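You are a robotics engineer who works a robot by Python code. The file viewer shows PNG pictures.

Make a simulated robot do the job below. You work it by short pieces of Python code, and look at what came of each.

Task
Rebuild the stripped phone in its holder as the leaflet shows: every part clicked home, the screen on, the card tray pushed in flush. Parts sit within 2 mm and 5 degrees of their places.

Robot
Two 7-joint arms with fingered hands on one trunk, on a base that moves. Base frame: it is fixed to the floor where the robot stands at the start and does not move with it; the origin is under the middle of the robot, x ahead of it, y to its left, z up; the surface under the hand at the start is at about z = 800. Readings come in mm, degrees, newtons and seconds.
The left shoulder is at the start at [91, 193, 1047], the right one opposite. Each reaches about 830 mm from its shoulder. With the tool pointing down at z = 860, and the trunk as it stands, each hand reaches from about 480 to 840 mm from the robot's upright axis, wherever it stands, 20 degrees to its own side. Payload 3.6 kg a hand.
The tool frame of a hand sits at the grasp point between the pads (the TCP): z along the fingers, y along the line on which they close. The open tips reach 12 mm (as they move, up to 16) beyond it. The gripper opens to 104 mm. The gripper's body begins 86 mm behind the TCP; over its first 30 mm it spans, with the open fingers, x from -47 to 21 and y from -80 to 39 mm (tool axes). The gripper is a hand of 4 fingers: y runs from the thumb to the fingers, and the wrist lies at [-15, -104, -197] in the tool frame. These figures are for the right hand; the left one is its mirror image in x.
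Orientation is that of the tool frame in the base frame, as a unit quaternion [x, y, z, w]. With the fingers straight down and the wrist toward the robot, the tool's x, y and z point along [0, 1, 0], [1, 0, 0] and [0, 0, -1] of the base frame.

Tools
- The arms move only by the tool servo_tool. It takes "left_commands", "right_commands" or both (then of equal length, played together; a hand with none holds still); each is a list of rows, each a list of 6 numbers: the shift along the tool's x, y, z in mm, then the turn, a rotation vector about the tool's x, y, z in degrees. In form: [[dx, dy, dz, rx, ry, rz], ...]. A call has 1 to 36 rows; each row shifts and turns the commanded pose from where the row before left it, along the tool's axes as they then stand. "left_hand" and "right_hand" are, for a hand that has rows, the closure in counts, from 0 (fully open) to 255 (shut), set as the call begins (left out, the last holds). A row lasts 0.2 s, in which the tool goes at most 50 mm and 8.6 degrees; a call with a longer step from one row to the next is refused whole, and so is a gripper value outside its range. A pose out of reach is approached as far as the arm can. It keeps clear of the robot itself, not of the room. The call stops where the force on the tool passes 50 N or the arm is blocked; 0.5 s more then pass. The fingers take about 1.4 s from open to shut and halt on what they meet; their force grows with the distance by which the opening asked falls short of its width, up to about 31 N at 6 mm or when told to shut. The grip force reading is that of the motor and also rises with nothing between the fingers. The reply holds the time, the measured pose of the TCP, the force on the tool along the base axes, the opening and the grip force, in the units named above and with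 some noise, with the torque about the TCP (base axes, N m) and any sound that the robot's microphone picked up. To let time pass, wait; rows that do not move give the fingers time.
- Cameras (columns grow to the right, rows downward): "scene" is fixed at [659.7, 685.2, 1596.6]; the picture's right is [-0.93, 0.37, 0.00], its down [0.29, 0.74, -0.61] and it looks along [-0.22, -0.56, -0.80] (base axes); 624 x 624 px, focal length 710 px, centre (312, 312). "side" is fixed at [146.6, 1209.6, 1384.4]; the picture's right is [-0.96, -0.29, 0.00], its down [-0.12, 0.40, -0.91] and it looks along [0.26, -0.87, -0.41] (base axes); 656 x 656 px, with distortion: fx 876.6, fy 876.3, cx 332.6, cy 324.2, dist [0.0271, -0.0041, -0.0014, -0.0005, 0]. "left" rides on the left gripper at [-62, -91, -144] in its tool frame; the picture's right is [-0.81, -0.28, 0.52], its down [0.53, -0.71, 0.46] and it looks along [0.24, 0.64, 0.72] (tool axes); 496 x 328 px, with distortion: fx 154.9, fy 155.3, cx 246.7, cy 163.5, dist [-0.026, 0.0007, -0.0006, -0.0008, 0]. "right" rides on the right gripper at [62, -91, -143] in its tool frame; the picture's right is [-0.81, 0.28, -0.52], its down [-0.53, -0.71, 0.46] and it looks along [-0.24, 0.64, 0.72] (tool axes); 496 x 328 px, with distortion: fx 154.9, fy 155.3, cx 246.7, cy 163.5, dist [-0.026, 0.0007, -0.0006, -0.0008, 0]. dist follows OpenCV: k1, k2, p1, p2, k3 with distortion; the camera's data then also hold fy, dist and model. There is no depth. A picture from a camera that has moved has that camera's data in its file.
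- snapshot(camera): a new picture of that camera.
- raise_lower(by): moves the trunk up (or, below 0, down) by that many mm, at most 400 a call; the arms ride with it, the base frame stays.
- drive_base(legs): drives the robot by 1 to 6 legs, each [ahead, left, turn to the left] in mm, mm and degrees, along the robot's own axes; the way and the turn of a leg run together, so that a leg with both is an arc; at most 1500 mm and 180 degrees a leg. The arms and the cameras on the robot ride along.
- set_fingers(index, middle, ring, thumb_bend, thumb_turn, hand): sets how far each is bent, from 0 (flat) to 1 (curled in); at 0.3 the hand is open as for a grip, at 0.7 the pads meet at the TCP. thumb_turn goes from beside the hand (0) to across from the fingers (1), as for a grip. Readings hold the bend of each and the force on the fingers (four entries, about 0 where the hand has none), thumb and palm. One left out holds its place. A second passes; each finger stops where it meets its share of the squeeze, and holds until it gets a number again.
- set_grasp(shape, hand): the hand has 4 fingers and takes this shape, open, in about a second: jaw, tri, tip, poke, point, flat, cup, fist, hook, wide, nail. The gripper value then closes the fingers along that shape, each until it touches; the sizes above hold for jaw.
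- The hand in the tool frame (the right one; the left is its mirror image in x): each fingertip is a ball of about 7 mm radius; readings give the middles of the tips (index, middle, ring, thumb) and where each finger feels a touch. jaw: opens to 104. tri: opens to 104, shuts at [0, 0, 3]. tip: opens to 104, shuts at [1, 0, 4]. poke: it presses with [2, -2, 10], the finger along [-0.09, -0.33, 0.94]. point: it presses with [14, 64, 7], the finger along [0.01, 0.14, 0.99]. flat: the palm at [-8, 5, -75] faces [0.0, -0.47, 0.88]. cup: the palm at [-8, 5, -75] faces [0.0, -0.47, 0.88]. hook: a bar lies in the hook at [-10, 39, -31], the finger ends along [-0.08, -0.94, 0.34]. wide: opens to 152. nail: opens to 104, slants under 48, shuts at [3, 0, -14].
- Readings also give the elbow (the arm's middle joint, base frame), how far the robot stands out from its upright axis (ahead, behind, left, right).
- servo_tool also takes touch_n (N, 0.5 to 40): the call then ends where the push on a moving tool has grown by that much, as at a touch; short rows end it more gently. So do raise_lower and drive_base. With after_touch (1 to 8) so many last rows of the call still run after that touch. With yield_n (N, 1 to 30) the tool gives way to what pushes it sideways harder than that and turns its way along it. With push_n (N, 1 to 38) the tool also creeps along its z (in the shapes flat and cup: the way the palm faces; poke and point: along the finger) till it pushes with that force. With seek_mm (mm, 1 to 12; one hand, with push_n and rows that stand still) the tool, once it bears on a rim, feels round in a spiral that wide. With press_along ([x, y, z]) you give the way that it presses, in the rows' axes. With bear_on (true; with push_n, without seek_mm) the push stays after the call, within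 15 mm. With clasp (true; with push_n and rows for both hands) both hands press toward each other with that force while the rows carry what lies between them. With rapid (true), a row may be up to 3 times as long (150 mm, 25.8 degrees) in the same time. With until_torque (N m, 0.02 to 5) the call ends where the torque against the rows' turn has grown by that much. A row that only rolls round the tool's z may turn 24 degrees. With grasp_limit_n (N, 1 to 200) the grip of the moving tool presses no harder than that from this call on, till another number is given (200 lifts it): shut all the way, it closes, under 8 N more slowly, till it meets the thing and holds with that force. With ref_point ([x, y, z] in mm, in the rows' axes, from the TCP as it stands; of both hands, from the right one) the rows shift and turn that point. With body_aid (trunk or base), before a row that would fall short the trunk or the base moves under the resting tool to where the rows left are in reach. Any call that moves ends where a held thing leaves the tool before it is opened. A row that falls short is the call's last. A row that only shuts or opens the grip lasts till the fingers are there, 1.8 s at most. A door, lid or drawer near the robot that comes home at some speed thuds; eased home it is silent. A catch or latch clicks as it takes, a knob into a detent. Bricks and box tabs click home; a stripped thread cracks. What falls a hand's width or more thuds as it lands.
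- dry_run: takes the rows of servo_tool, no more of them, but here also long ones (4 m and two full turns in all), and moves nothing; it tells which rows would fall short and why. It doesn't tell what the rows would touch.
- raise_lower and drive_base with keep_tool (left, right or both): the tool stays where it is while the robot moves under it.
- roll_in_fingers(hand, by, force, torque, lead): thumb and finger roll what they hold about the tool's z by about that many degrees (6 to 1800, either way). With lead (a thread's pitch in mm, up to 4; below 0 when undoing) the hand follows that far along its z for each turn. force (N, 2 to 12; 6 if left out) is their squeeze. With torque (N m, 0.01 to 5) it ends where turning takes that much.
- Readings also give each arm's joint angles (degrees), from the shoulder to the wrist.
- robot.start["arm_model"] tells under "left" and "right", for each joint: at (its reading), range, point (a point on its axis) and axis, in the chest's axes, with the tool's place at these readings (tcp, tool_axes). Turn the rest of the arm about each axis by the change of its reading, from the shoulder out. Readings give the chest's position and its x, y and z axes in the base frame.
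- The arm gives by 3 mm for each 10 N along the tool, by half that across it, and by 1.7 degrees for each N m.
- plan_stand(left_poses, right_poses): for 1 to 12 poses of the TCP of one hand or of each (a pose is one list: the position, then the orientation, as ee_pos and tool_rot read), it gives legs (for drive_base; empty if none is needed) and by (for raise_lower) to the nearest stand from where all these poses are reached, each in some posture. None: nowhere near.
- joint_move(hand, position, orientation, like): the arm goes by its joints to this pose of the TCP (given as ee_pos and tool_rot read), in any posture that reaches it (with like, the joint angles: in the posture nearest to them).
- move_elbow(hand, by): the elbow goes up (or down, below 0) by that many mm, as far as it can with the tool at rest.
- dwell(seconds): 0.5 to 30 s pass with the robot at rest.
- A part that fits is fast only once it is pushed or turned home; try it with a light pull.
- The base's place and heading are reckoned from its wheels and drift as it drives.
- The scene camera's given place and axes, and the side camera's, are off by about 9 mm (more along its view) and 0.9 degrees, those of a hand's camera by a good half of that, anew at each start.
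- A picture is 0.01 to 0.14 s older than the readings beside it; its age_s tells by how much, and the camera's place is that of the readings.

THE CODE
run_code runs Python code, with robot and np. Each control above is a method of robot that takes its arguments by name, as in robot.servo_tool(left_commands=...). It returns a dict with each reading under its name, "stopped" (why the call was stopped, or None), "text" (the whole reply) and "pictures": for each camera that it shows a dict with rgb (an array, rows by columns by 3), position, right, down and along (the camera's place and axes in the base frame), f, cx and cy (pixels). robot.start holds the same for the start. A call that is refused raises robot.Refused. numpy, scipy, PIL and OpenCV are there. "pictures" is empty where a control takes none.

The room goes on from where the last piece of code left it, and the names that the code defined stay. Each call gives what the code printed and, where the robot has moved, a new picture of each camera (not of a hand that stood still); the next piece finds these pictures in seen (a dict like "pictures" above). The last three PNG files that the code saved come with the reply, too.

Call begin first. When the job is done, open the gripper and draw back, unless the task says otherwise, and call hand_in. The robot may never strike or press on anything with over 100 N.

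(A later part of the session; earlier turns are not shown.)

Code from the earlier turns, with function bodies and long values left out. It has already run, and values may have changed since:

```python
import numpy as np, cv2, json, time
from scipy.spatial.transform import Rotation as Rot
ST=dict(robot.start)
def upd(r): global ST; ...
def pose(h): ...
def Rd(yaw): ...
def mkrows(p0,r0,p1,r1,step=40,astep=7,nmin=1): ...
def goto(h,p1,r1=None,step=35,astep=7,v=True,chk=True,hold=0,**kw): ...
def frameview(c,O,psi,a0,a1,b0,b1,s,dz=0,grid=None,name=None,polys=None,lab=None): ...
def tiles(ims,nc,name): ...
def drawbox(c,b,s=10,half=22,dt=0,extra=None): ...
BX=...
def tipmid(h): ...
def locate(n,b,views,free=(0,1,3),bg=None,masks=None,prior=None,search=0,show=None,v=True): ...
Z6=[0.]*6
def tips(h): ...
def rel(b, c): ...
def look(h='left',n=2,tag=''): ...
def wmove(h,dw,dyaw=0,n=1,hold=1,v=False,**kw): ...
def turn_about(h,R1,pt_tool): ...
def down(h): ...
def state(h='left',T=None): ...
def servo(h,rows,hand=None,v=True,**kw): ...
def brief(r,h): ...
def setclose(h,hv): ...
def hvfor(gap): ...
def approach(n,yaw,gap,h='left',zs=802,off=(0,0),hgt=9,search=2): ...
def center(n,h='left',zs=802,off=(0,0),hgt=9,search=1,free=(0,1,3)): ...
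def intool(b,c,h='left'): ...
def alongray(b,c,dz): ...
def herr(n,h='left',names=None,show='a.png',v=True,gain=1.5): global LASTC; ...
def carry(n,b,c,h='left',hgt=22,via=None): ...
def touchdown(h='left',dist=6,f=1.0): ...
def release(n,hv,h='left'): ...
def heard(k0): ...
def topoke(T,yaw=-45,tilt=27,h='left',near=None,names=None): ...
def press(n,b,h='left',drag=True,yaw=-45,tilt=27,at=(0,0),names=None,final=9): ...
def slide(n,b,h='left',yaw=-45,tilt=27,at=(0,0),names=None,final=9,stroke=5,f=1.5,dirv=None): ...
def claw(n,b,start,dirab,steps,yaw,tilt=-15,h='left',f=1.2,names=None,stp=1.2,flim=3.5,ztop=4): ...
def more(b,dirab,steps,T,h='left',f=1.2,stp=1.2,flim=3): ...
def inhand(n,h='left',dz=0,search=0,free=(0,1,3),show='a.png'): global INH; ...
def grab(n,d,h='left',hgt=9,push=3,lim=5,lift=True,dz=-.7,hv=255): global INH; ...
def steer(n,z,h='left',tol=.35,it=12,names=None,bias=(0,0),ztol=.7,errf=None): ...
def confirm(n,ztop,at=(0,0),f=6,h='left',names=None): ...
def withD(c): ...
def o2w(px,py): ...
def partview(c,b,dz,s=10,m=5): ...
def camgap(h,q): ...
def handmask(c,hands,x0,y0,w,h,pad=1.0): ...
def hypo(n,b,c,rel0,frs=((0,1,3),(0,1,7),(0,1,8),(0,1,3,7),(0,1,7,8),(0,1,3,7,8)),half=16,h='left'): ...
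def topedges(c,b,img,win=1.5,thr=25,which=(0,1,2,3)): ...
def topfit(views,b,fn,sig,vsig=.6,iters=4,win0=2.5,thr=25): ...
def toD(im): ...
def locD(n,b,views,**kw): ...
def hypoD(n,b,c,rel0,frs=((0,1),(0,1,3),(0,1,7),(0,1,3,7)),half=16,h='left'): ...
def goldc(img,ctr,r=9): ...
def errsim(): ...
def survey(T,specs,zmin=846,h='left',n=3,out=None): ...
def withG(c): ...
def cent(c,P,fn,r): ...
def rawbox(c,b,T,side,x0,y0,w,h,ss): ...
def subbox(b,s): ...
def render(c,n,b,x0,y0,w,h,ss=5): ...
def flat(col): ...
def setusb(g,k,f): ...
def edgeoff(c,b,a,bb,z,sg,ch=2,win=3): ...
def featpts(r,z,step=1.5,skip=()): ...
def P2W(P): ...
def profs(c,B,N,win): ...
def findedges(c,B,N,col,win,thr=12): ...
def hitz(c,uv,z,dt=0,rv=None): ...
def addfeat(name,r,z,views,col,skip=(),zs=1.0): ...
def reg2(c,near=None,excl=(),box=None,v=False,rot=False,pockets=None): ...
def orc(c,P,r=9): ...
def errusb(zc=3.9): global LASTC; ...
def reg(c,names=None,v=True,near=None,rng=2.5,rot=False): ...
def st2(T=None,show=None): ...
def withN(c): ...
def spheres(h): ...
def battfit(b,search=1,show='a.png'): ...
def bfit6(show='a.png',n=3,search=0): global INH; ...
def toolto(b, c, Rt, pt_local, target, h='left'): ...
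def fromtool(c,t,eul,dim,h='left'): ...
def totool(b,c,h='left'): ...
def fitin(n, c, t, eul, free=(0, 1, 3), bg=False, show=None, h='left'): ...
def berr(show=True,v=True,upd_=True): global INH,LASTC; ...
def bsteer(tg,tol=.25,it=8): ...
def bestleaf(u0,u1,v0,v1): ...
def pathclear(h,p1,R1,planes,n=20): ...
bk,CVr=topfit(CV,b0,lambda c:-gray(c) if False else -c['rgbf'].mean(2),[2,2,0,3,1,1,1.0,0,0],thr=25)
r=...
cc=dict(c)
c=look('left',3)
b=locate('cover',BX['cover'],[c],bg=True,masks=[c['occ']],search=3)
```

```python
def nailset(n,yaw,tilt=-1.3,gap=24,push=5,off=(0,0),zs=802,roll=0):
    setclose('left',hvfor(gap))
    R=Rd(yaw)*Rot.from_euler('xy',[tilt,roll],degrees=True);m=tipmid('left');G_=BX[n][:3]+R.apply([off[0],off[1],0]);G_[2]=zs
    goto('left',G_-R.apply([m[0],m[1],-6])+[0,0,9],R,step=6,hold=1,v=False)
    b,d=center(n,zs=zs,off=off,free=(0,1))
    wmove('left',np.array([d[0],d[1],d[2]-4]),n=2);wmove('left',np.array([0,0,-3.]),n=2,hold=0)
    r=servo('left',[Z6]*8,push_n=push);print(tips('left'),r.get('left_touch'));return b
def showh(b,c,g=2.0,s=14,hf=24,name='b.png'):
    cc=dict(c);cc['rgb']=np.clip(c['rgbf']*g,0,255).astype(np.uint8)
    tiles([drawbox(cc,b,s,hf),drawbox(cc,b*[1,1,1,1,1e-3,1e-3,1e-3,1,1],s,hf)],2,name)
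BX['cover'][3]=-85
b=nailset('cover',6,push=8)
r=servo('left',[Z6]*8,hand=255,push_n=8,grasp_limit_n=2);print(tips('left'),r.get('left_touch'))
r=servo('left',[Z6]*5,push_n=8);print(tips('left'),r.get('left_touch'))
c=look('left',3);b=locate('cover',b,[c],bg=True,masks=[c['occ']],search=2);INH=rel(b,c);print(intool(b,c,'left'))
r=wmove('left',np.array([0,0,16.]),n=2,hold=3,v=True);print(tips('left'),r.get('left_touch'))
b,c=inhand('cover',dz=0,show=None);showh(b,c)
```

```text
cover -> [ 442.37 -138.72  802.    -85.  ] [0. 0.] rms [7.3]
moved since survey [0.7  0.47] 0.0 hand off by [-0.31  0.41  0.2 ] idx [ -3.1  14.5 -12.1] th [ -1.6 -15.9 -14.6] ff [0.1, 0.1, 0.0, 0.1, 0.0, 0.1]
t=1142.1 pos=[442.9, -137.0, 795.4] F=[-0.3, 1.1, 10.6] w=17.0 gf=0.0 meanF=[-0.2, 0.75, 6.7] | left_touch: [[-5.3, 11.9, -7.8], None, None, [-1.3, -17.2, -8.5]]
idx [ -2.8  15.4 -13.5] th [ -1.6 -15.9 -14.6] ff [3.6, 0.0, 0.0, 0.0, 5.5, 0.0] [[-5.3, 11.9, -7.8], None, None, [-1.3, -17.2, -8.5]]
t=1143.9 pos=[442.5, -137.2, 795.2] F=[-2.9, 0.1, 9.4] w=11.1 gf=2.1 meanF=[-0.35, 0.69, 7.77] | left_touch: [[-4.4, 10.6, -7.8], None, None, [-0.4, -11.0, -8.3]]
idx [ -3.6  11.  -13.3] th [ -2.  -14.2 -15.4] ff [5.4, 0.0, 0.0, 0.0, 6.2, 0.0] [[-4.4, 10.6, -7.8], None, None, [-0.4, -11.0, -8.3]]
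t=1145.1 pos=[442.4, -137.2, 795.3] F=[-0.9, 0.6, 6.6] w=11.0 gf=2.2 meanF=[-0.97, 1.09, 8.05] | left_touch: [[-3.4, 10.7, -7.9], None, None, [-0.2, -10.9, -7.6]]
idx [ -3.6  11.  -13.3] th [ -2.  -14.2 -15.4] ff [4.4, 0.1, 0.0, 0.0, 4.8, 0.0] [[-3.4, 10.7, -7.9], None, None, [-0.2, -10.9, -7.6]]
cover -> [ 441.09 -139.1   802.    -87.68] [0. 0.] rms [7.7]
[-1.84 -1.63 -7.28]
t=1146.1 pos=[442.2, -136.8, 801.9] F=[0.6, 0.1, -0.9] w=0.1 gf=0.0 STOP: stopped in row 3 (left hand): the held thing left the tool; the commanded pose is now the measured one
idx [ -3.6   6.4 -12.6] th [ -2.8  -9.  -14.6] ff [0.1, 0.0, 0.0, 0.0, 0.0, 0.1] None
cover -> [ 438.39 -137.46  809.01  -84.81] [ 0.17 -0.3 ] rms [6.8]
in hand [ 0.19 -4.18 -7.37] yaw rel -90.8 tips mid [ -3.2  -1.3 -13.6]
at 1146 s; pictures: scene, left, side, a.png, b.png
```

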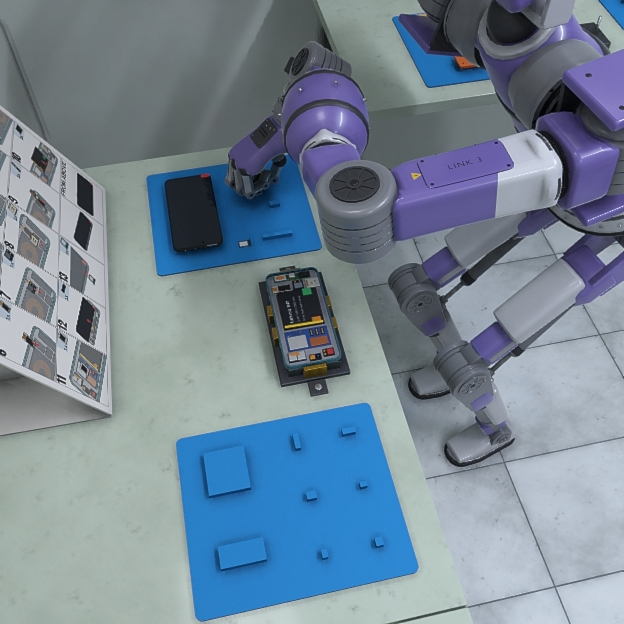

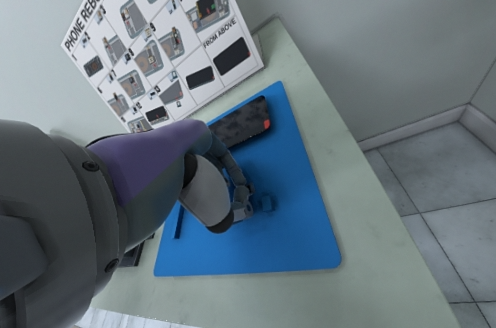

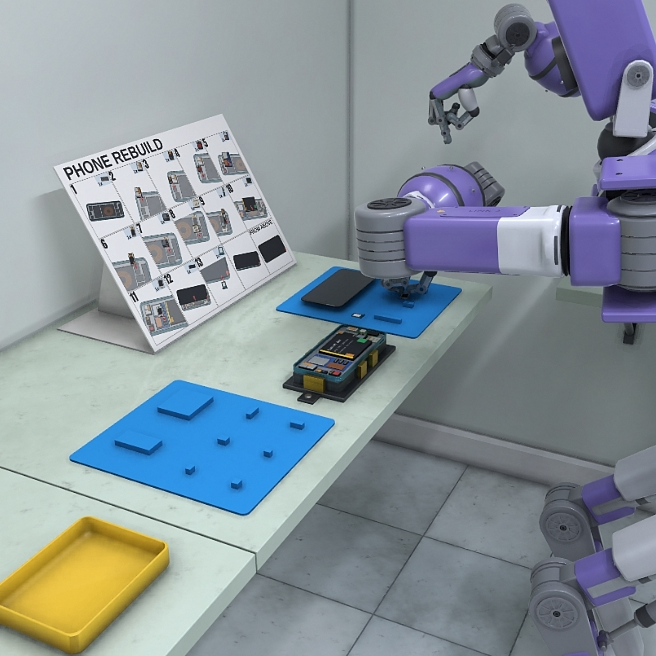

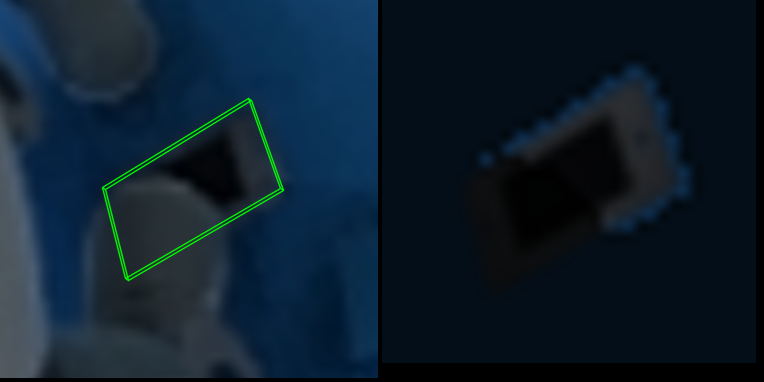

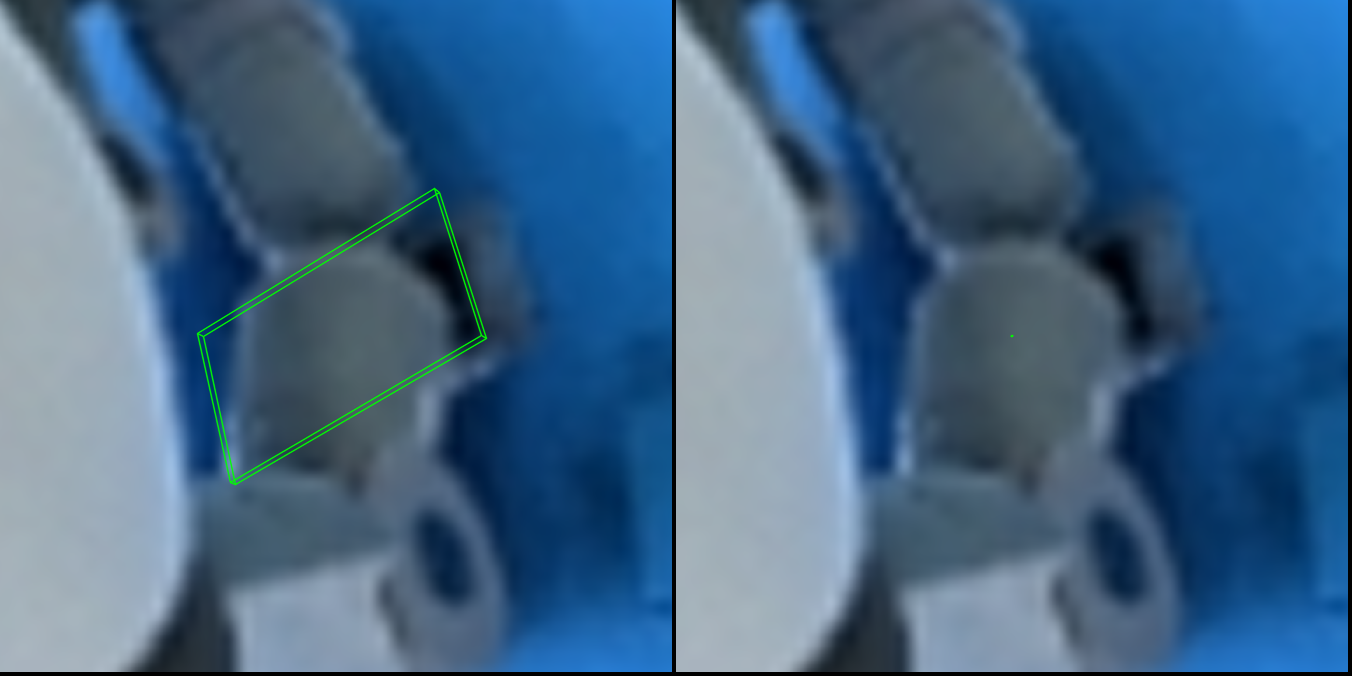

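```python
wmove('left',np.array([0,0,10.]),n=3,v=True)
setclose('left',hvfor(30))
c=look('left',3);b=locate('cover',BX['cover'],[c],bg=True,masks=[c['occ']],search=3);BX['cover']=b.copy()
for p,y in (([447,-222,815],-9),([447,-222,815],3),([455,-224,815],-9),([440,-222,815],10)):
    print(p,y,robot.dry_run(left_commands=mkrows(*pose('left'),np.array(p,float),Rd(y),20,7))['text'][:230])
print(ST['left_joint angles'],ST['left_elbow'],ST.get('chest'),pose('right')[0],[k for k in ST if 'right' not in k and 'left' not in k])
```

```text
t=1147.1 pos=[442.3, -137.3, 811.2] F=[-0.1, 0.0, 0.7] w=0.1 gf=2.1
cover -> [ 442.52 -139.4   802.    -89.98] [0. 0.] rms [6.7]
[447, -222, 815] -9 every row is in reach
left fingertips at the last pose, as now bent (base frame): [[466.0, -227.0, 828.0], [445.0, -212.0, 862.0], [444.0, -196.0, 871.0], [427.0, -222.0, 830.0]]
[447, -222, 815] 3 every row is in reach
left fingertips at the last pose, as now bent (base frame): [[466.0, -223.0, 828.0], [443.0, -213.0, 862.0], [439.0, -197.0, 871.0], [428.0, -226.0, 830.0]]
[455, -224, 815] -9 every row is in reach
left fingertips at the last pose, as now bent (base frame): [[474.0, -229.0, 828.0], [453.0, -214.0, 862.0], [453.0, -198.0, 871.0], [435.0, -224.0, 830.0]]
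[440, -222, 815] 10 every row is in reach
left fingertips at the last pose, as now bent (base frame): [[459.0, -220.0, 828.0], [435.0, -213.0, 862.0], [429.0, -198.0, 871.0], [421.0, -228.0, 830.0]]
[118.5, -2.9, -92.6, 105.7, 47.4, -104.9, 109.9] [398.3, 145.9, 1014.8] None [ 431.9 -421.4 1009.5] ['stopped', 'text', 'time', 'robot x, y, heading', 'stands out', 'chest position', 'chest axes', 'pictures', 'arm_model', 'heard']
at 1149 s; pictures: scene, left, side
```

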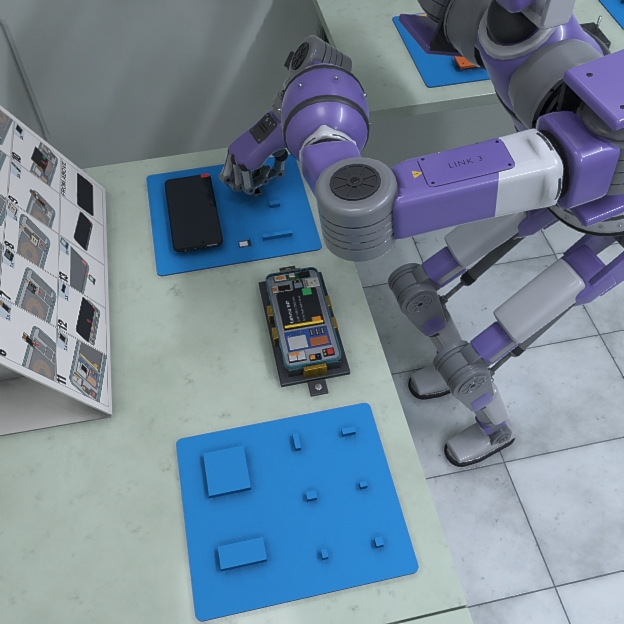

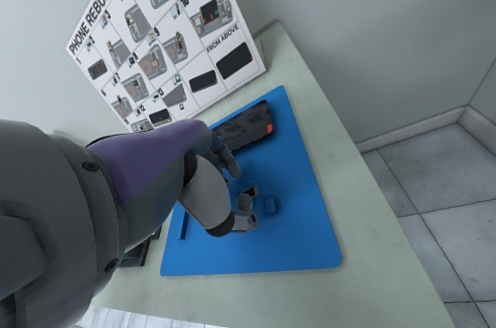

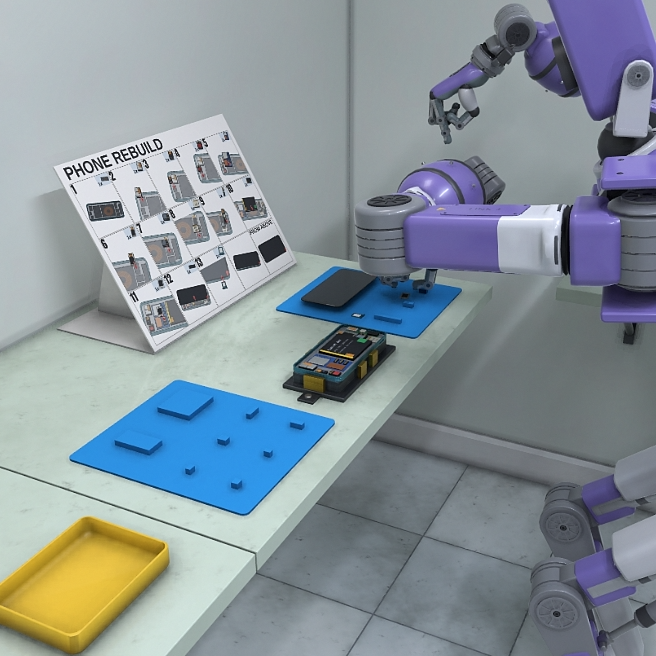

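```python
setclose('left',hvfor(20))
wmove('left',np.array([0,0,10.]),n=2)
Rm_=Rd(-9)*Rot.from_euler('x',-1.,degrees=True);EV=[]
for y in (-195,-230):
    goto('left',[447,y,818],Rm_,v=False,step=20);goto('left',[447,y,801],Rm_,v=False,step=8,hold=1);EV.append(look('left',3))
    zs=[]
    r=wmove('left',np.array([0,0,-12.]),n=20,hold=0,touch_n=1.5)
    r=servo('left',[Z6]*6,push_n=3,v=False)
    for i in range(6): upd(robot.dwell(seconds=.5));zs.append(pose('left')[0][2])
    print(y,np.round(zs,1),tips('left'),ST['left_wrist_force']);EV.append(look('left',3))
    wmove('left',np.array([0,0,20.]),n=3)
tiles([frameview(c_,[0,0,802],0,400,500,-260,-160,6,grid=10) for c_ in EV+[CVr[3],CVr[4]]],3,'a.png')
```

```text
t=1156.6 pos=[448.5, -193.8, 795.7] F=[0.5, 0.5, 0.1] w=13.0 gf=0.0 STOP: stopped in row 10 (left hand): the force on the tool changed by as much as was asked; the commanded pose now l | left_touch: [[-6.2, 9.5, -7.0], None, None, None]
-195 [795.2 795.2 795.7 795.6 795.5 795.4] idx [ -3.4  14.2 -14.1] th [ -2.2 -13.9 -15. ] ff [3.9, 0.0, 0.0, 0.0, 0.5, 0.0] [-0.1, 1.3, 5.0]
t=1167.7 pos=[447.8, -231.1, 793.4] F=[0.1, -0.8, 2.0] w=13.0 gf=0.0 STOP: stopped in row 16 (left hand): the force on the tool changed by as much as was asked; the commanded pose now l | left_touch: [[-6.4, 8.7, -6.2], None, None, None]
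-230 [792.7 792.9 792.9 792.9 792.9 792.9] idx [ -2.7  12.6 -14.6] th [ -1.9 -14.  -15.8] ff [3.0, 0.0, 0.0, 0.0, 0.1, 0.0] [-0.1, 0.1, 2.5]
at 1173 s; pictures: scene, left, side, a.png
```

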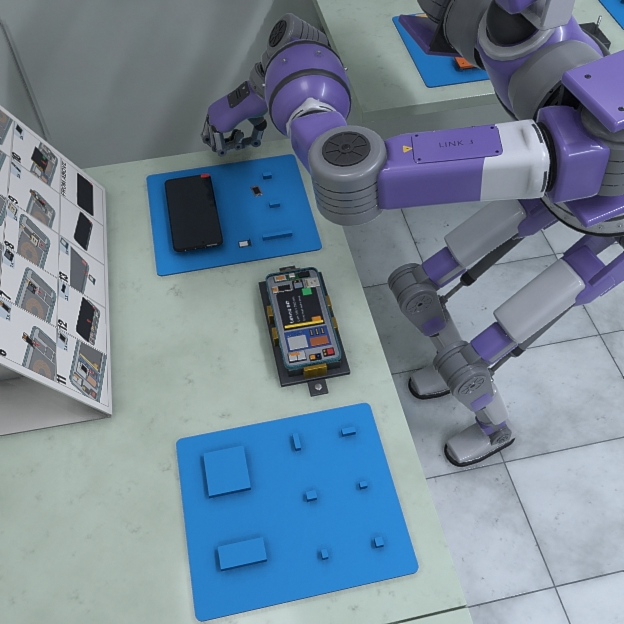

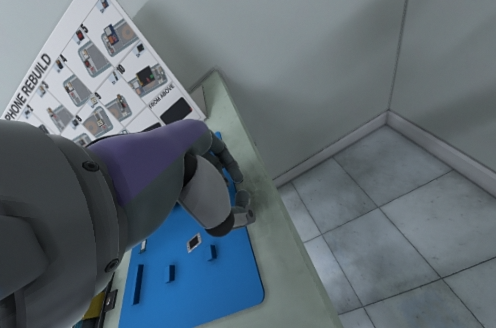

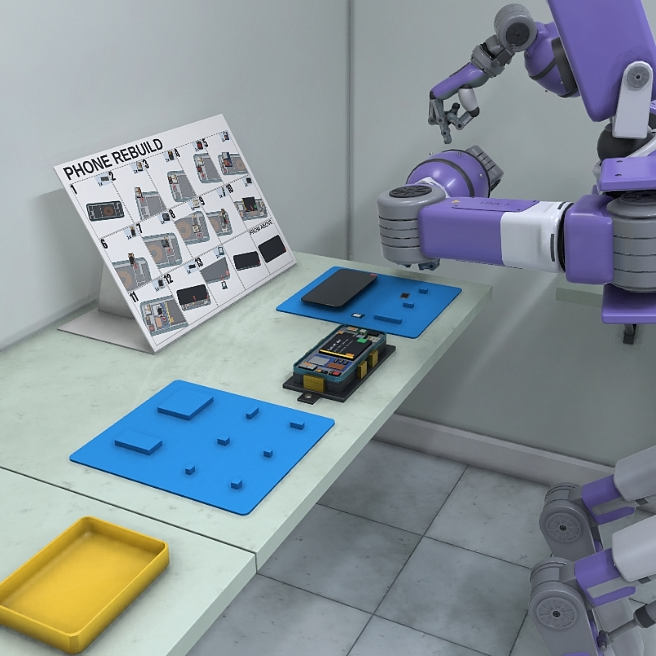

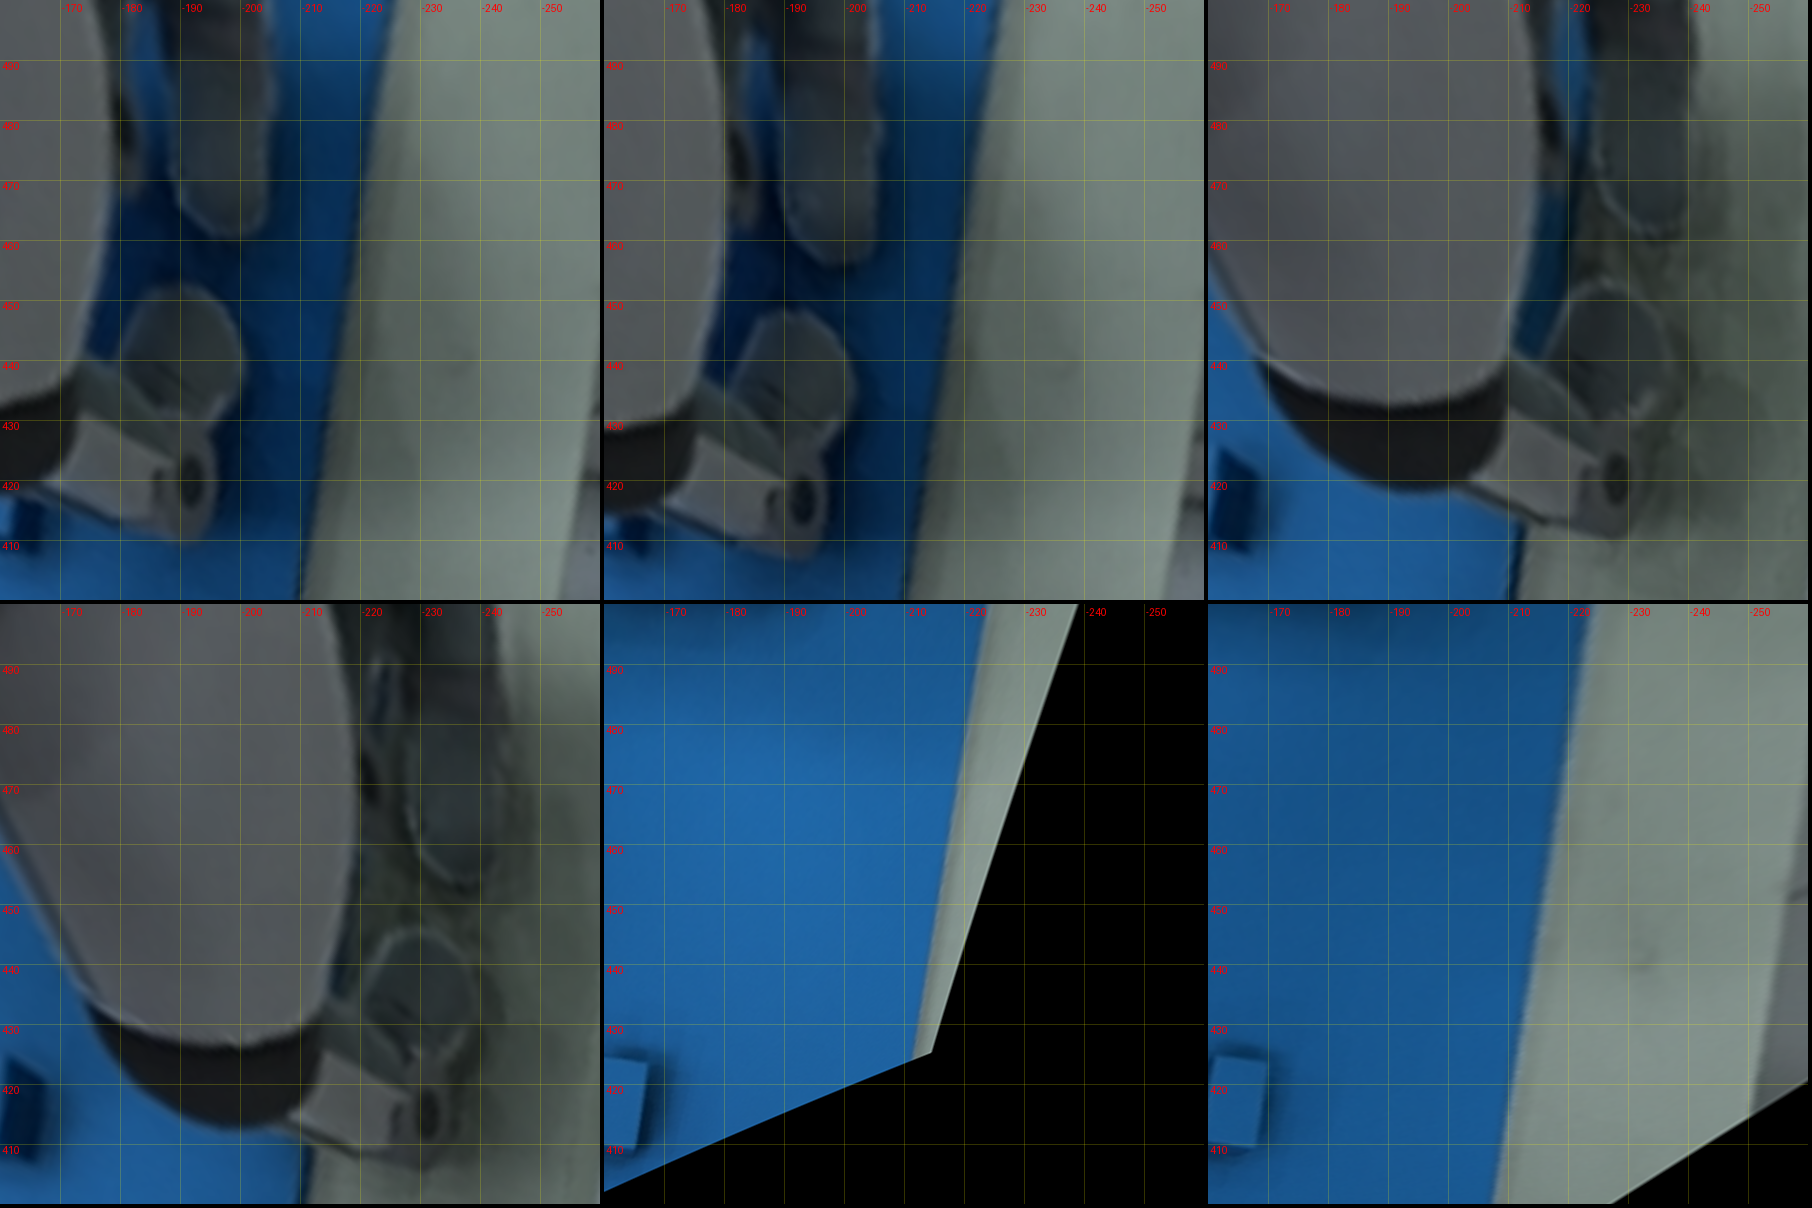

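```python
goto('left',[447,-230,826],v=False);goto('left',[443,-137,826],Rd(0),v=False,step=20)
setclose('left',hvfor(30));goto('left',[443,-137,811],Rd(0),v=False,step=10,hold=1)
c=look('left',3);b=locate('cover',BX['cover'],[c],bg=True,masks=[c['occ']],search=2);BX['cover']=b.copy()
b=nailset('cover',b[3]+90,tilt=-1.8,push=4)
r=servo('left',[Z6]*7,hand=255,push_n=4,grasp_limit_n=2);print(tips('left'),r.get('left_touch'))
r=wmove('left',np.array([13.,0,0]),n=10,hold=2,push_n=4,v=True);print(tips('left'),r.get('left_touch'))
r=servo('left',[Z6]*3,hand=hvfor(28),push_n=1)
wmove('left',np.array([0,0,16.]),n=3)
b0=BX['cover'].copy();b0[0]+=12
c=look('left',3);b=locate('cover',b0,[c],bg=True,masks=[c['occ']],search=4,show='a.png');BX['cover']=b.copy()
```

```text
cover -> [ 441.94 -139.49  802.    -92.07] [0. 0.] rms [8.1]
cover -> [ 442.43 -139.06  802.    -92.07] [0. 0.] rms [7.4]
moved since survey [0.5  0.44] 0.0 hand off by [ 0.04 -0.51 -0.81] idx [ -2.4  14.4 -14.8] th [ -2.5 -15.8 -15. ] ff [0.1, 0.1, 0.1, 0.0, 0.0, 0.0]
t=1183.3 pos=[442.6, -136.3, 796.7] F=[-0.6, 0.9, 4.7] w=16.6 gf=0.0 meanF=[-0.46, 0.45, 3.55] | left_touch: [[-5.6, 11.1, -6.1], None, None, [-1.5, -16.3, -6.3]]
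idx [ -2.7  16.4 -12.7] th [ -2.5 -15.8 -15. ] ff [1.0, 0.0, 0.0, 0.0, 4.5, 0.0] [[-5.6, 11.1, -6.1], None, None, [-1.5, -16.3, -6.3]]
t=1185.0 pos=[443.0, -136.3, 796.5] F=[0.1, -0.1, 3.4] w=10.0 gf=2.0 meanF=[0.19, 0.59, 3.68] | left_touch: [[-3.0, 5.7, -6.7], None, None, [-0.1, -10.2, -8.5]]
idx [ -2.8  10.9 -14. ] th [ -2.  -13.8 -15.2] ff [2.9, 0.0, 0.0, 0.0, 3.0, 0.0] [[-3.0, 5.7, -6.7], None, None, [-0.1, -10.2, -8.5]]
t=1187.7 pos=[454.4, -136.7, 796.2] F=[-2.4, 1.3, 6.5] w=9.9 gf=2.0 meanF=[-2.12, -0.21, 3.77] | left_touch: [[-2.4, 6.1, -7.1], None, None, [-1.3, -11.9, -7.3]]
idx [ -2.8  10.9 -14. ] th [ -2.  -13.8 -15.2] ff [3.4, 0.0, 0.1, 0.0, 6.0, 0.0] [[-2.4, 6.1, -7.1], None, None, [-1.3, -11.9, -7.3]]
t=1189.3 pos=[454.8, -136.5, 796.1] F=[-0.1, 0.1, 2.1] w=20.4 gf=0.0 meanF=[0.0, 0.1, 2.3] | left_touch: [None, None, None, [0.0, -20.2, -7.7]]
cover -> [ 454.08 -139.36  802.    -92.15] [0. 0.] rms [6.5]
at 1190 s; pictures: scene, left, side, a.png
```

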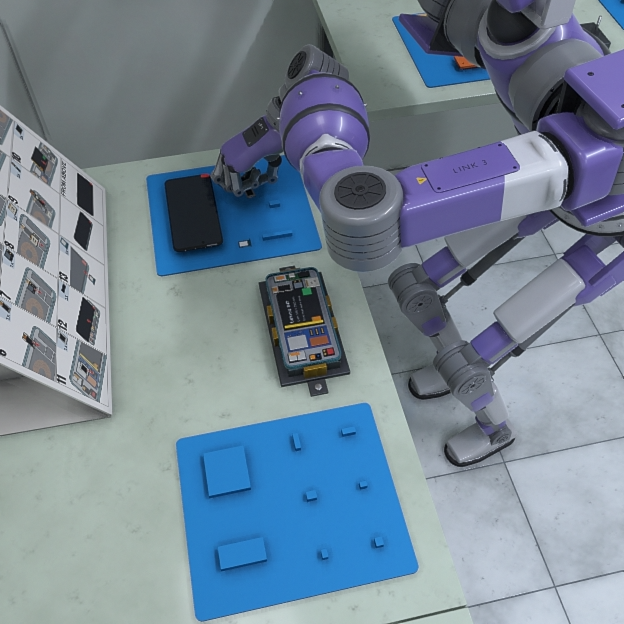

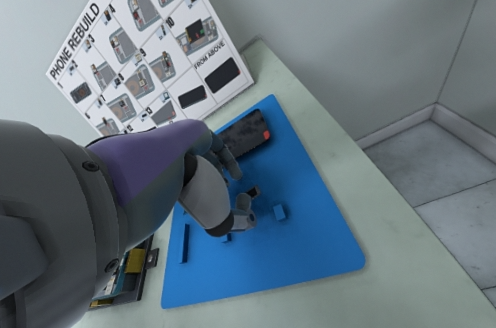

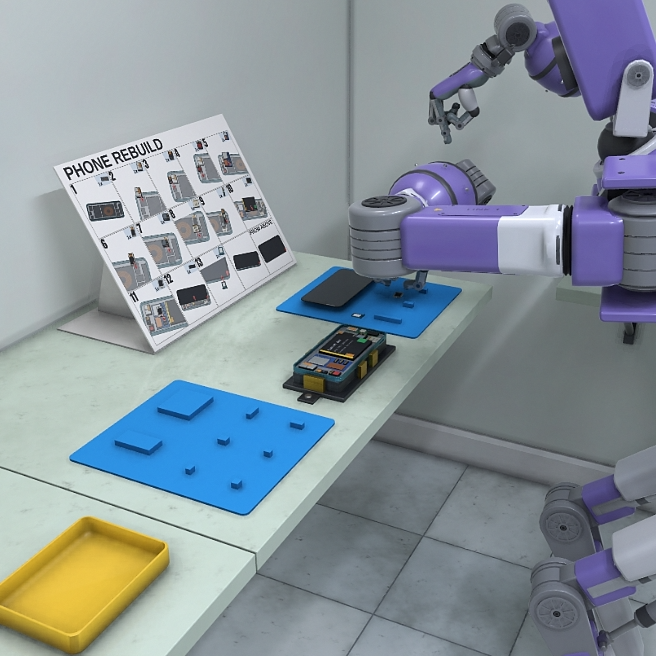

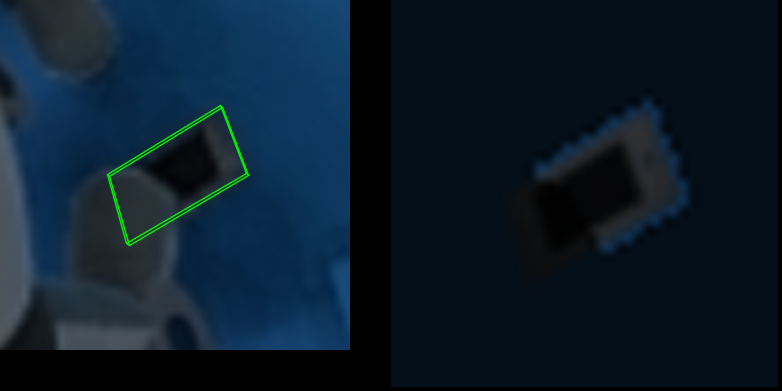

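```python
goto('left',[456,-139,840],v=False);goto('left',[456,-139,840],Rd(88),v=False);print(ST['left_joint angles'])
setclose('left',hvfor(40));goto('left',[452,-139,815],Rd(88),v=False,step=10,hold=1)
c=look('left',3);b=locate('cover',BX['cover'],[c],bg=True,masks=[c['occ']],search=2);BX['cover']=b.copy()
b=nailset('cover',b[3]+180,tilt=-1.2,gap=34,push=4)
r=servo('left',[Z6]*7,hand=255,push_n=4,grasp_limit_n=3);print(tips('left'),r.get('left_touch'))
c=look('left',3);b=locate('cover',b,[c],bg=True,masks=[c['occ']],search=2);INH=rel(b,c);print(intool(b,c,'left'));showh(b,c,name='c.png')
r=wmove('left',np.array([0,0,8.]),n=1,hold=4,v=True);print(tips('left'),r.get('left_touch'))
b,c=inhand('cover',dz=0,show=None);showh(b,c)
```

```text
DRY: left hand would fall short: row 11, 12, 13 (row 11: the arm would meet the robot's body; short by 0.0 mm and 7.0 degrees; no clear posture reaches the last pose from here; it does with the base -71.0 mm ahead and -71.0 to the left; it does with the tool turned by [-15.0, 1.0, 0.0] degrees about the base axes; with body_aid the robot looks for a place from which the rows are in reach)
left fingertips at the last pose, as now bent (base frame): [[458.0, -122.0, 853.0], [446.0, -143.0, 886.0], [430.0, -145.0, 895.0], [456.0, -157.0, 854.0]]
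Traceback (most recent call last):
  File "code206", line 2, in <module>
    goto('left',[456,-139,840],v=False);goto('left',[456,-139,840],Rd(88),v=False);print(ST['left_joint angles'])
                                        ~~~~^^^^^^^^^^^^^^^^^^^^^^^^^^^^^^^^^^^^^^
  File "code5", line 20, in goto
    print('DRY:',o['text']);raise RuntimeError('unreachable')
                            ^^^^^^^^^^^^^^^^^^^^^^^^^^^^^^^^^
RuntimeError: unreachable
at 1191 s; pictures: scene, left, side
```

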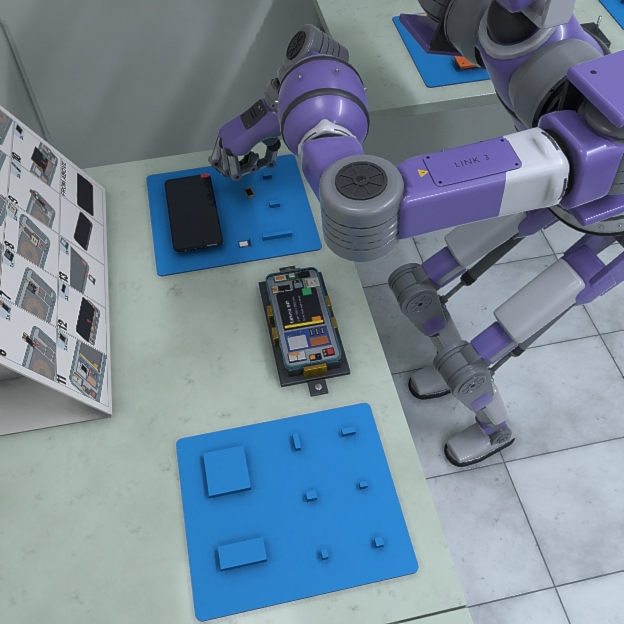

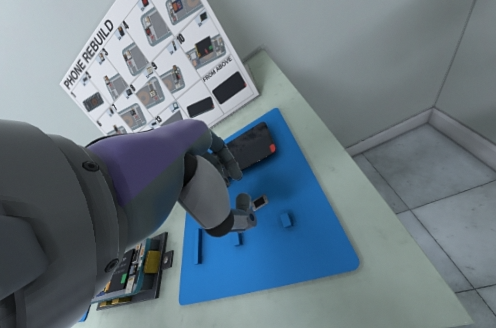

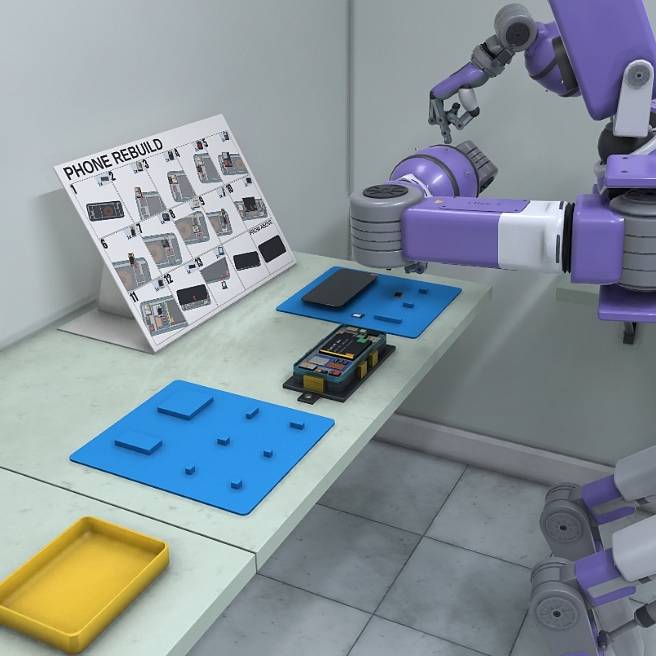

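```python
def drypath(wps,h='left',step=35,astep=8):
    p,r=pose(h);rows=[]
    for p1,r1 in wps:
        rows+=mkrows(p,r,np.array(p1,float),r1,step,astep);p,r=np.array(p1,float),r1
    return len(rows),robot.dry_run(**{h+'_commands':rows})['text'][:300]
print(drypath([([456,-139,840],Rd(-92)),([456,-139,795],Rd(-92)),([450,-222,793],Rd(-99))]))
```

```text
(17, 'every row is in reach\nleft fingertips at the last pose, as now bent (base frame): [[443.0, -238.0, 806.0], [458.0, -219.0, 839.0], [475.0, -219.0, 847.0], [450.0, -204.0, 807.0]]')
at 1191 s; pictures: scene, side
```

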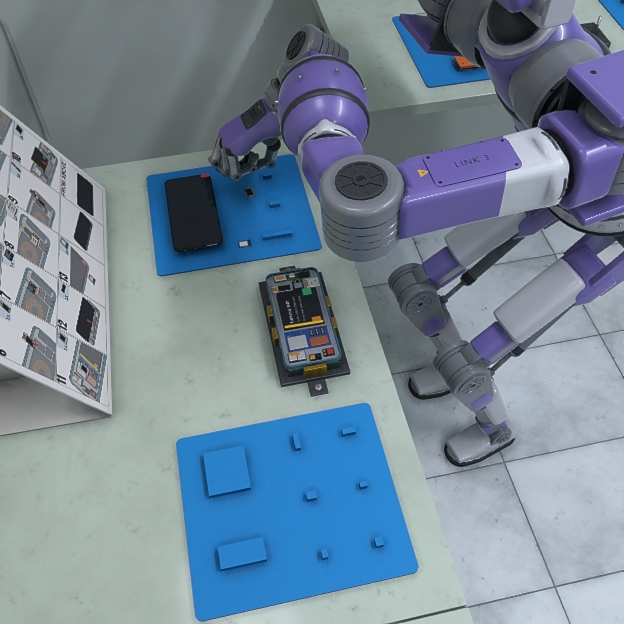

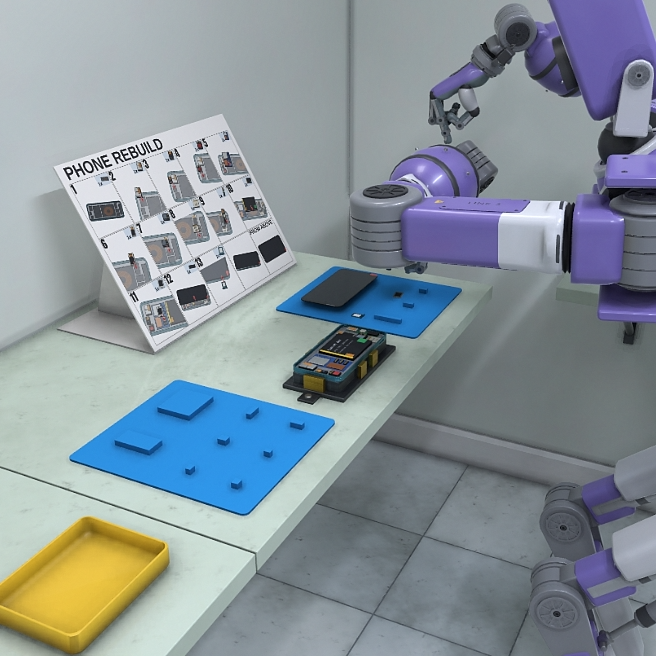

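```python
goto('left',[456,-139,840],Rd(-92),v=False);print(ST['left_joint angles'],ST['left_elbow'],camgap('left',np.array(ST['left_joint angles'])))
assert ST['left_elbow'][2]>930
setclose('left',hvfor(40));goto('left',[457,-139,815],Rd(-92),v=False,step=10,hold=1);print(ST['left_elbow'])
c=look('left',3);b=locate('cover',BX['cover'],[c],bg=True,masks=[c['occ']],search=2);BX['cover']=b.copy()
b=nailset('cover',b[3],tilt=-1.2,gap=34,push=4)
r=servo('left',[Z6]*7,hand=255,push_n=4,grasp_limit_n=3);print(tips('left'),r.get('left_touch'))
c=look('left',3);b=locate('cover',b,[c],bg=True,masks=[c['occ']],search=2);INH=rel(b,c);print(intool(b,c,'left'));showh(b,c,name='c.png')
r=wmove('left',np.array([0,0,8.]),n=1,hold=4,v=True);print(tips('left'),r.get('left_touch'))
b,c=inhand('cover',dz=0,show=None);showh(b,c)
```

```text
[120.5, 14.9, -86.7, 95.8, 93.8, -56.1, -13.8] [398.5, 242.9, 1023.3] (np.float64(94.81571544545425), np.float64(0.9760601834897108))
[397.5, 239.7, 1010.0]
cover -> [ 453.25 -138.76  802.    -89.1 ] [0. 0.] rms [6.7]
cover -> [ 453.4  -138.96  802.    -89.1 ] [0. 0.] rms [7.5]
moved since survey [ 0.15 -0.2 ] 0.0 hand off by [ 0.15  0.19 -1.94] idx [ -1.2  21.1 -14. ] th [ -2.1 -21.3 -14.5] ff [0.0, 0.0, 0.0, 0.0, 0.1, 0.0]
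t=1202.5 pos=[455.3, -140.0, 795.9] F=[0.0, -0.3, 4.4] w=25.9 gf=0.0 meanF=[-0.09, 0.3, 3.72] | left_touch: [[-6.5, 15.9, -6.1], None, None, [0.0, -23.5, -6.9]]
idx [ -1.8  20.2 -12.9] th [ -2.1 -21.3 -14.5] ff [1.9, 0.1, 0.0, 0.0, 3.3, 0.0] [[-6.5, 15.9, -6.1], None, None, [0.0, -23.5, -6.9]]
t=1204.1 pos=[456.4, -139.2, 796.1] F=[-0.4, 0.3, 4.8] w=19.4 gf=3.1 meanF=[0.29, 0.5, 3.81] | left_touch: [[-1.0, 11.1, -8.2], None, None, [0.0, -14.5, -7.1]]
idx [ -3.   16.4 -14.5] th [ -3.  -19.3 -15.5] ff [4.8, 0.0, 0.0, 0.1, 6.0, 0.0] [[-1.0, 11.1, -8.2], None, None, [0.0, -14.5, -7.1]]
cover -> [ 453.72 -137.9   802.    -88.47] [0. 0.] rms [9.8]
[-2.9  -1.45 -6.49]
t=1205.1 pos=[456.2, -140.6, 802.3] F=[0.4, -1.3, 0.1] w=7.5 gf=0.0 meanF=[-0.06, 0.25, 0.75] STOP: stopped in row 3 (left hand): the held thing left the tool; the commanded pose is now the measured one
idx [ -4.3   9.6 -13.4] th [ -2.8 -11.8 -15. ] ff [0.1, 0.0, 0.0, 0.0, 0.0, 0.1] None
cover -> [ 452.81 -139.85  808.27  -87.12] [0.09 0.09] rms [13.4]
in hand [-2.97 -0.68 -6.48] yaw rel 2.3 tips mid [ -3.55  -1.1  -14.2 ]
at 1205 s; pictures: scene, left, side, a.png, c.png, b.png
```

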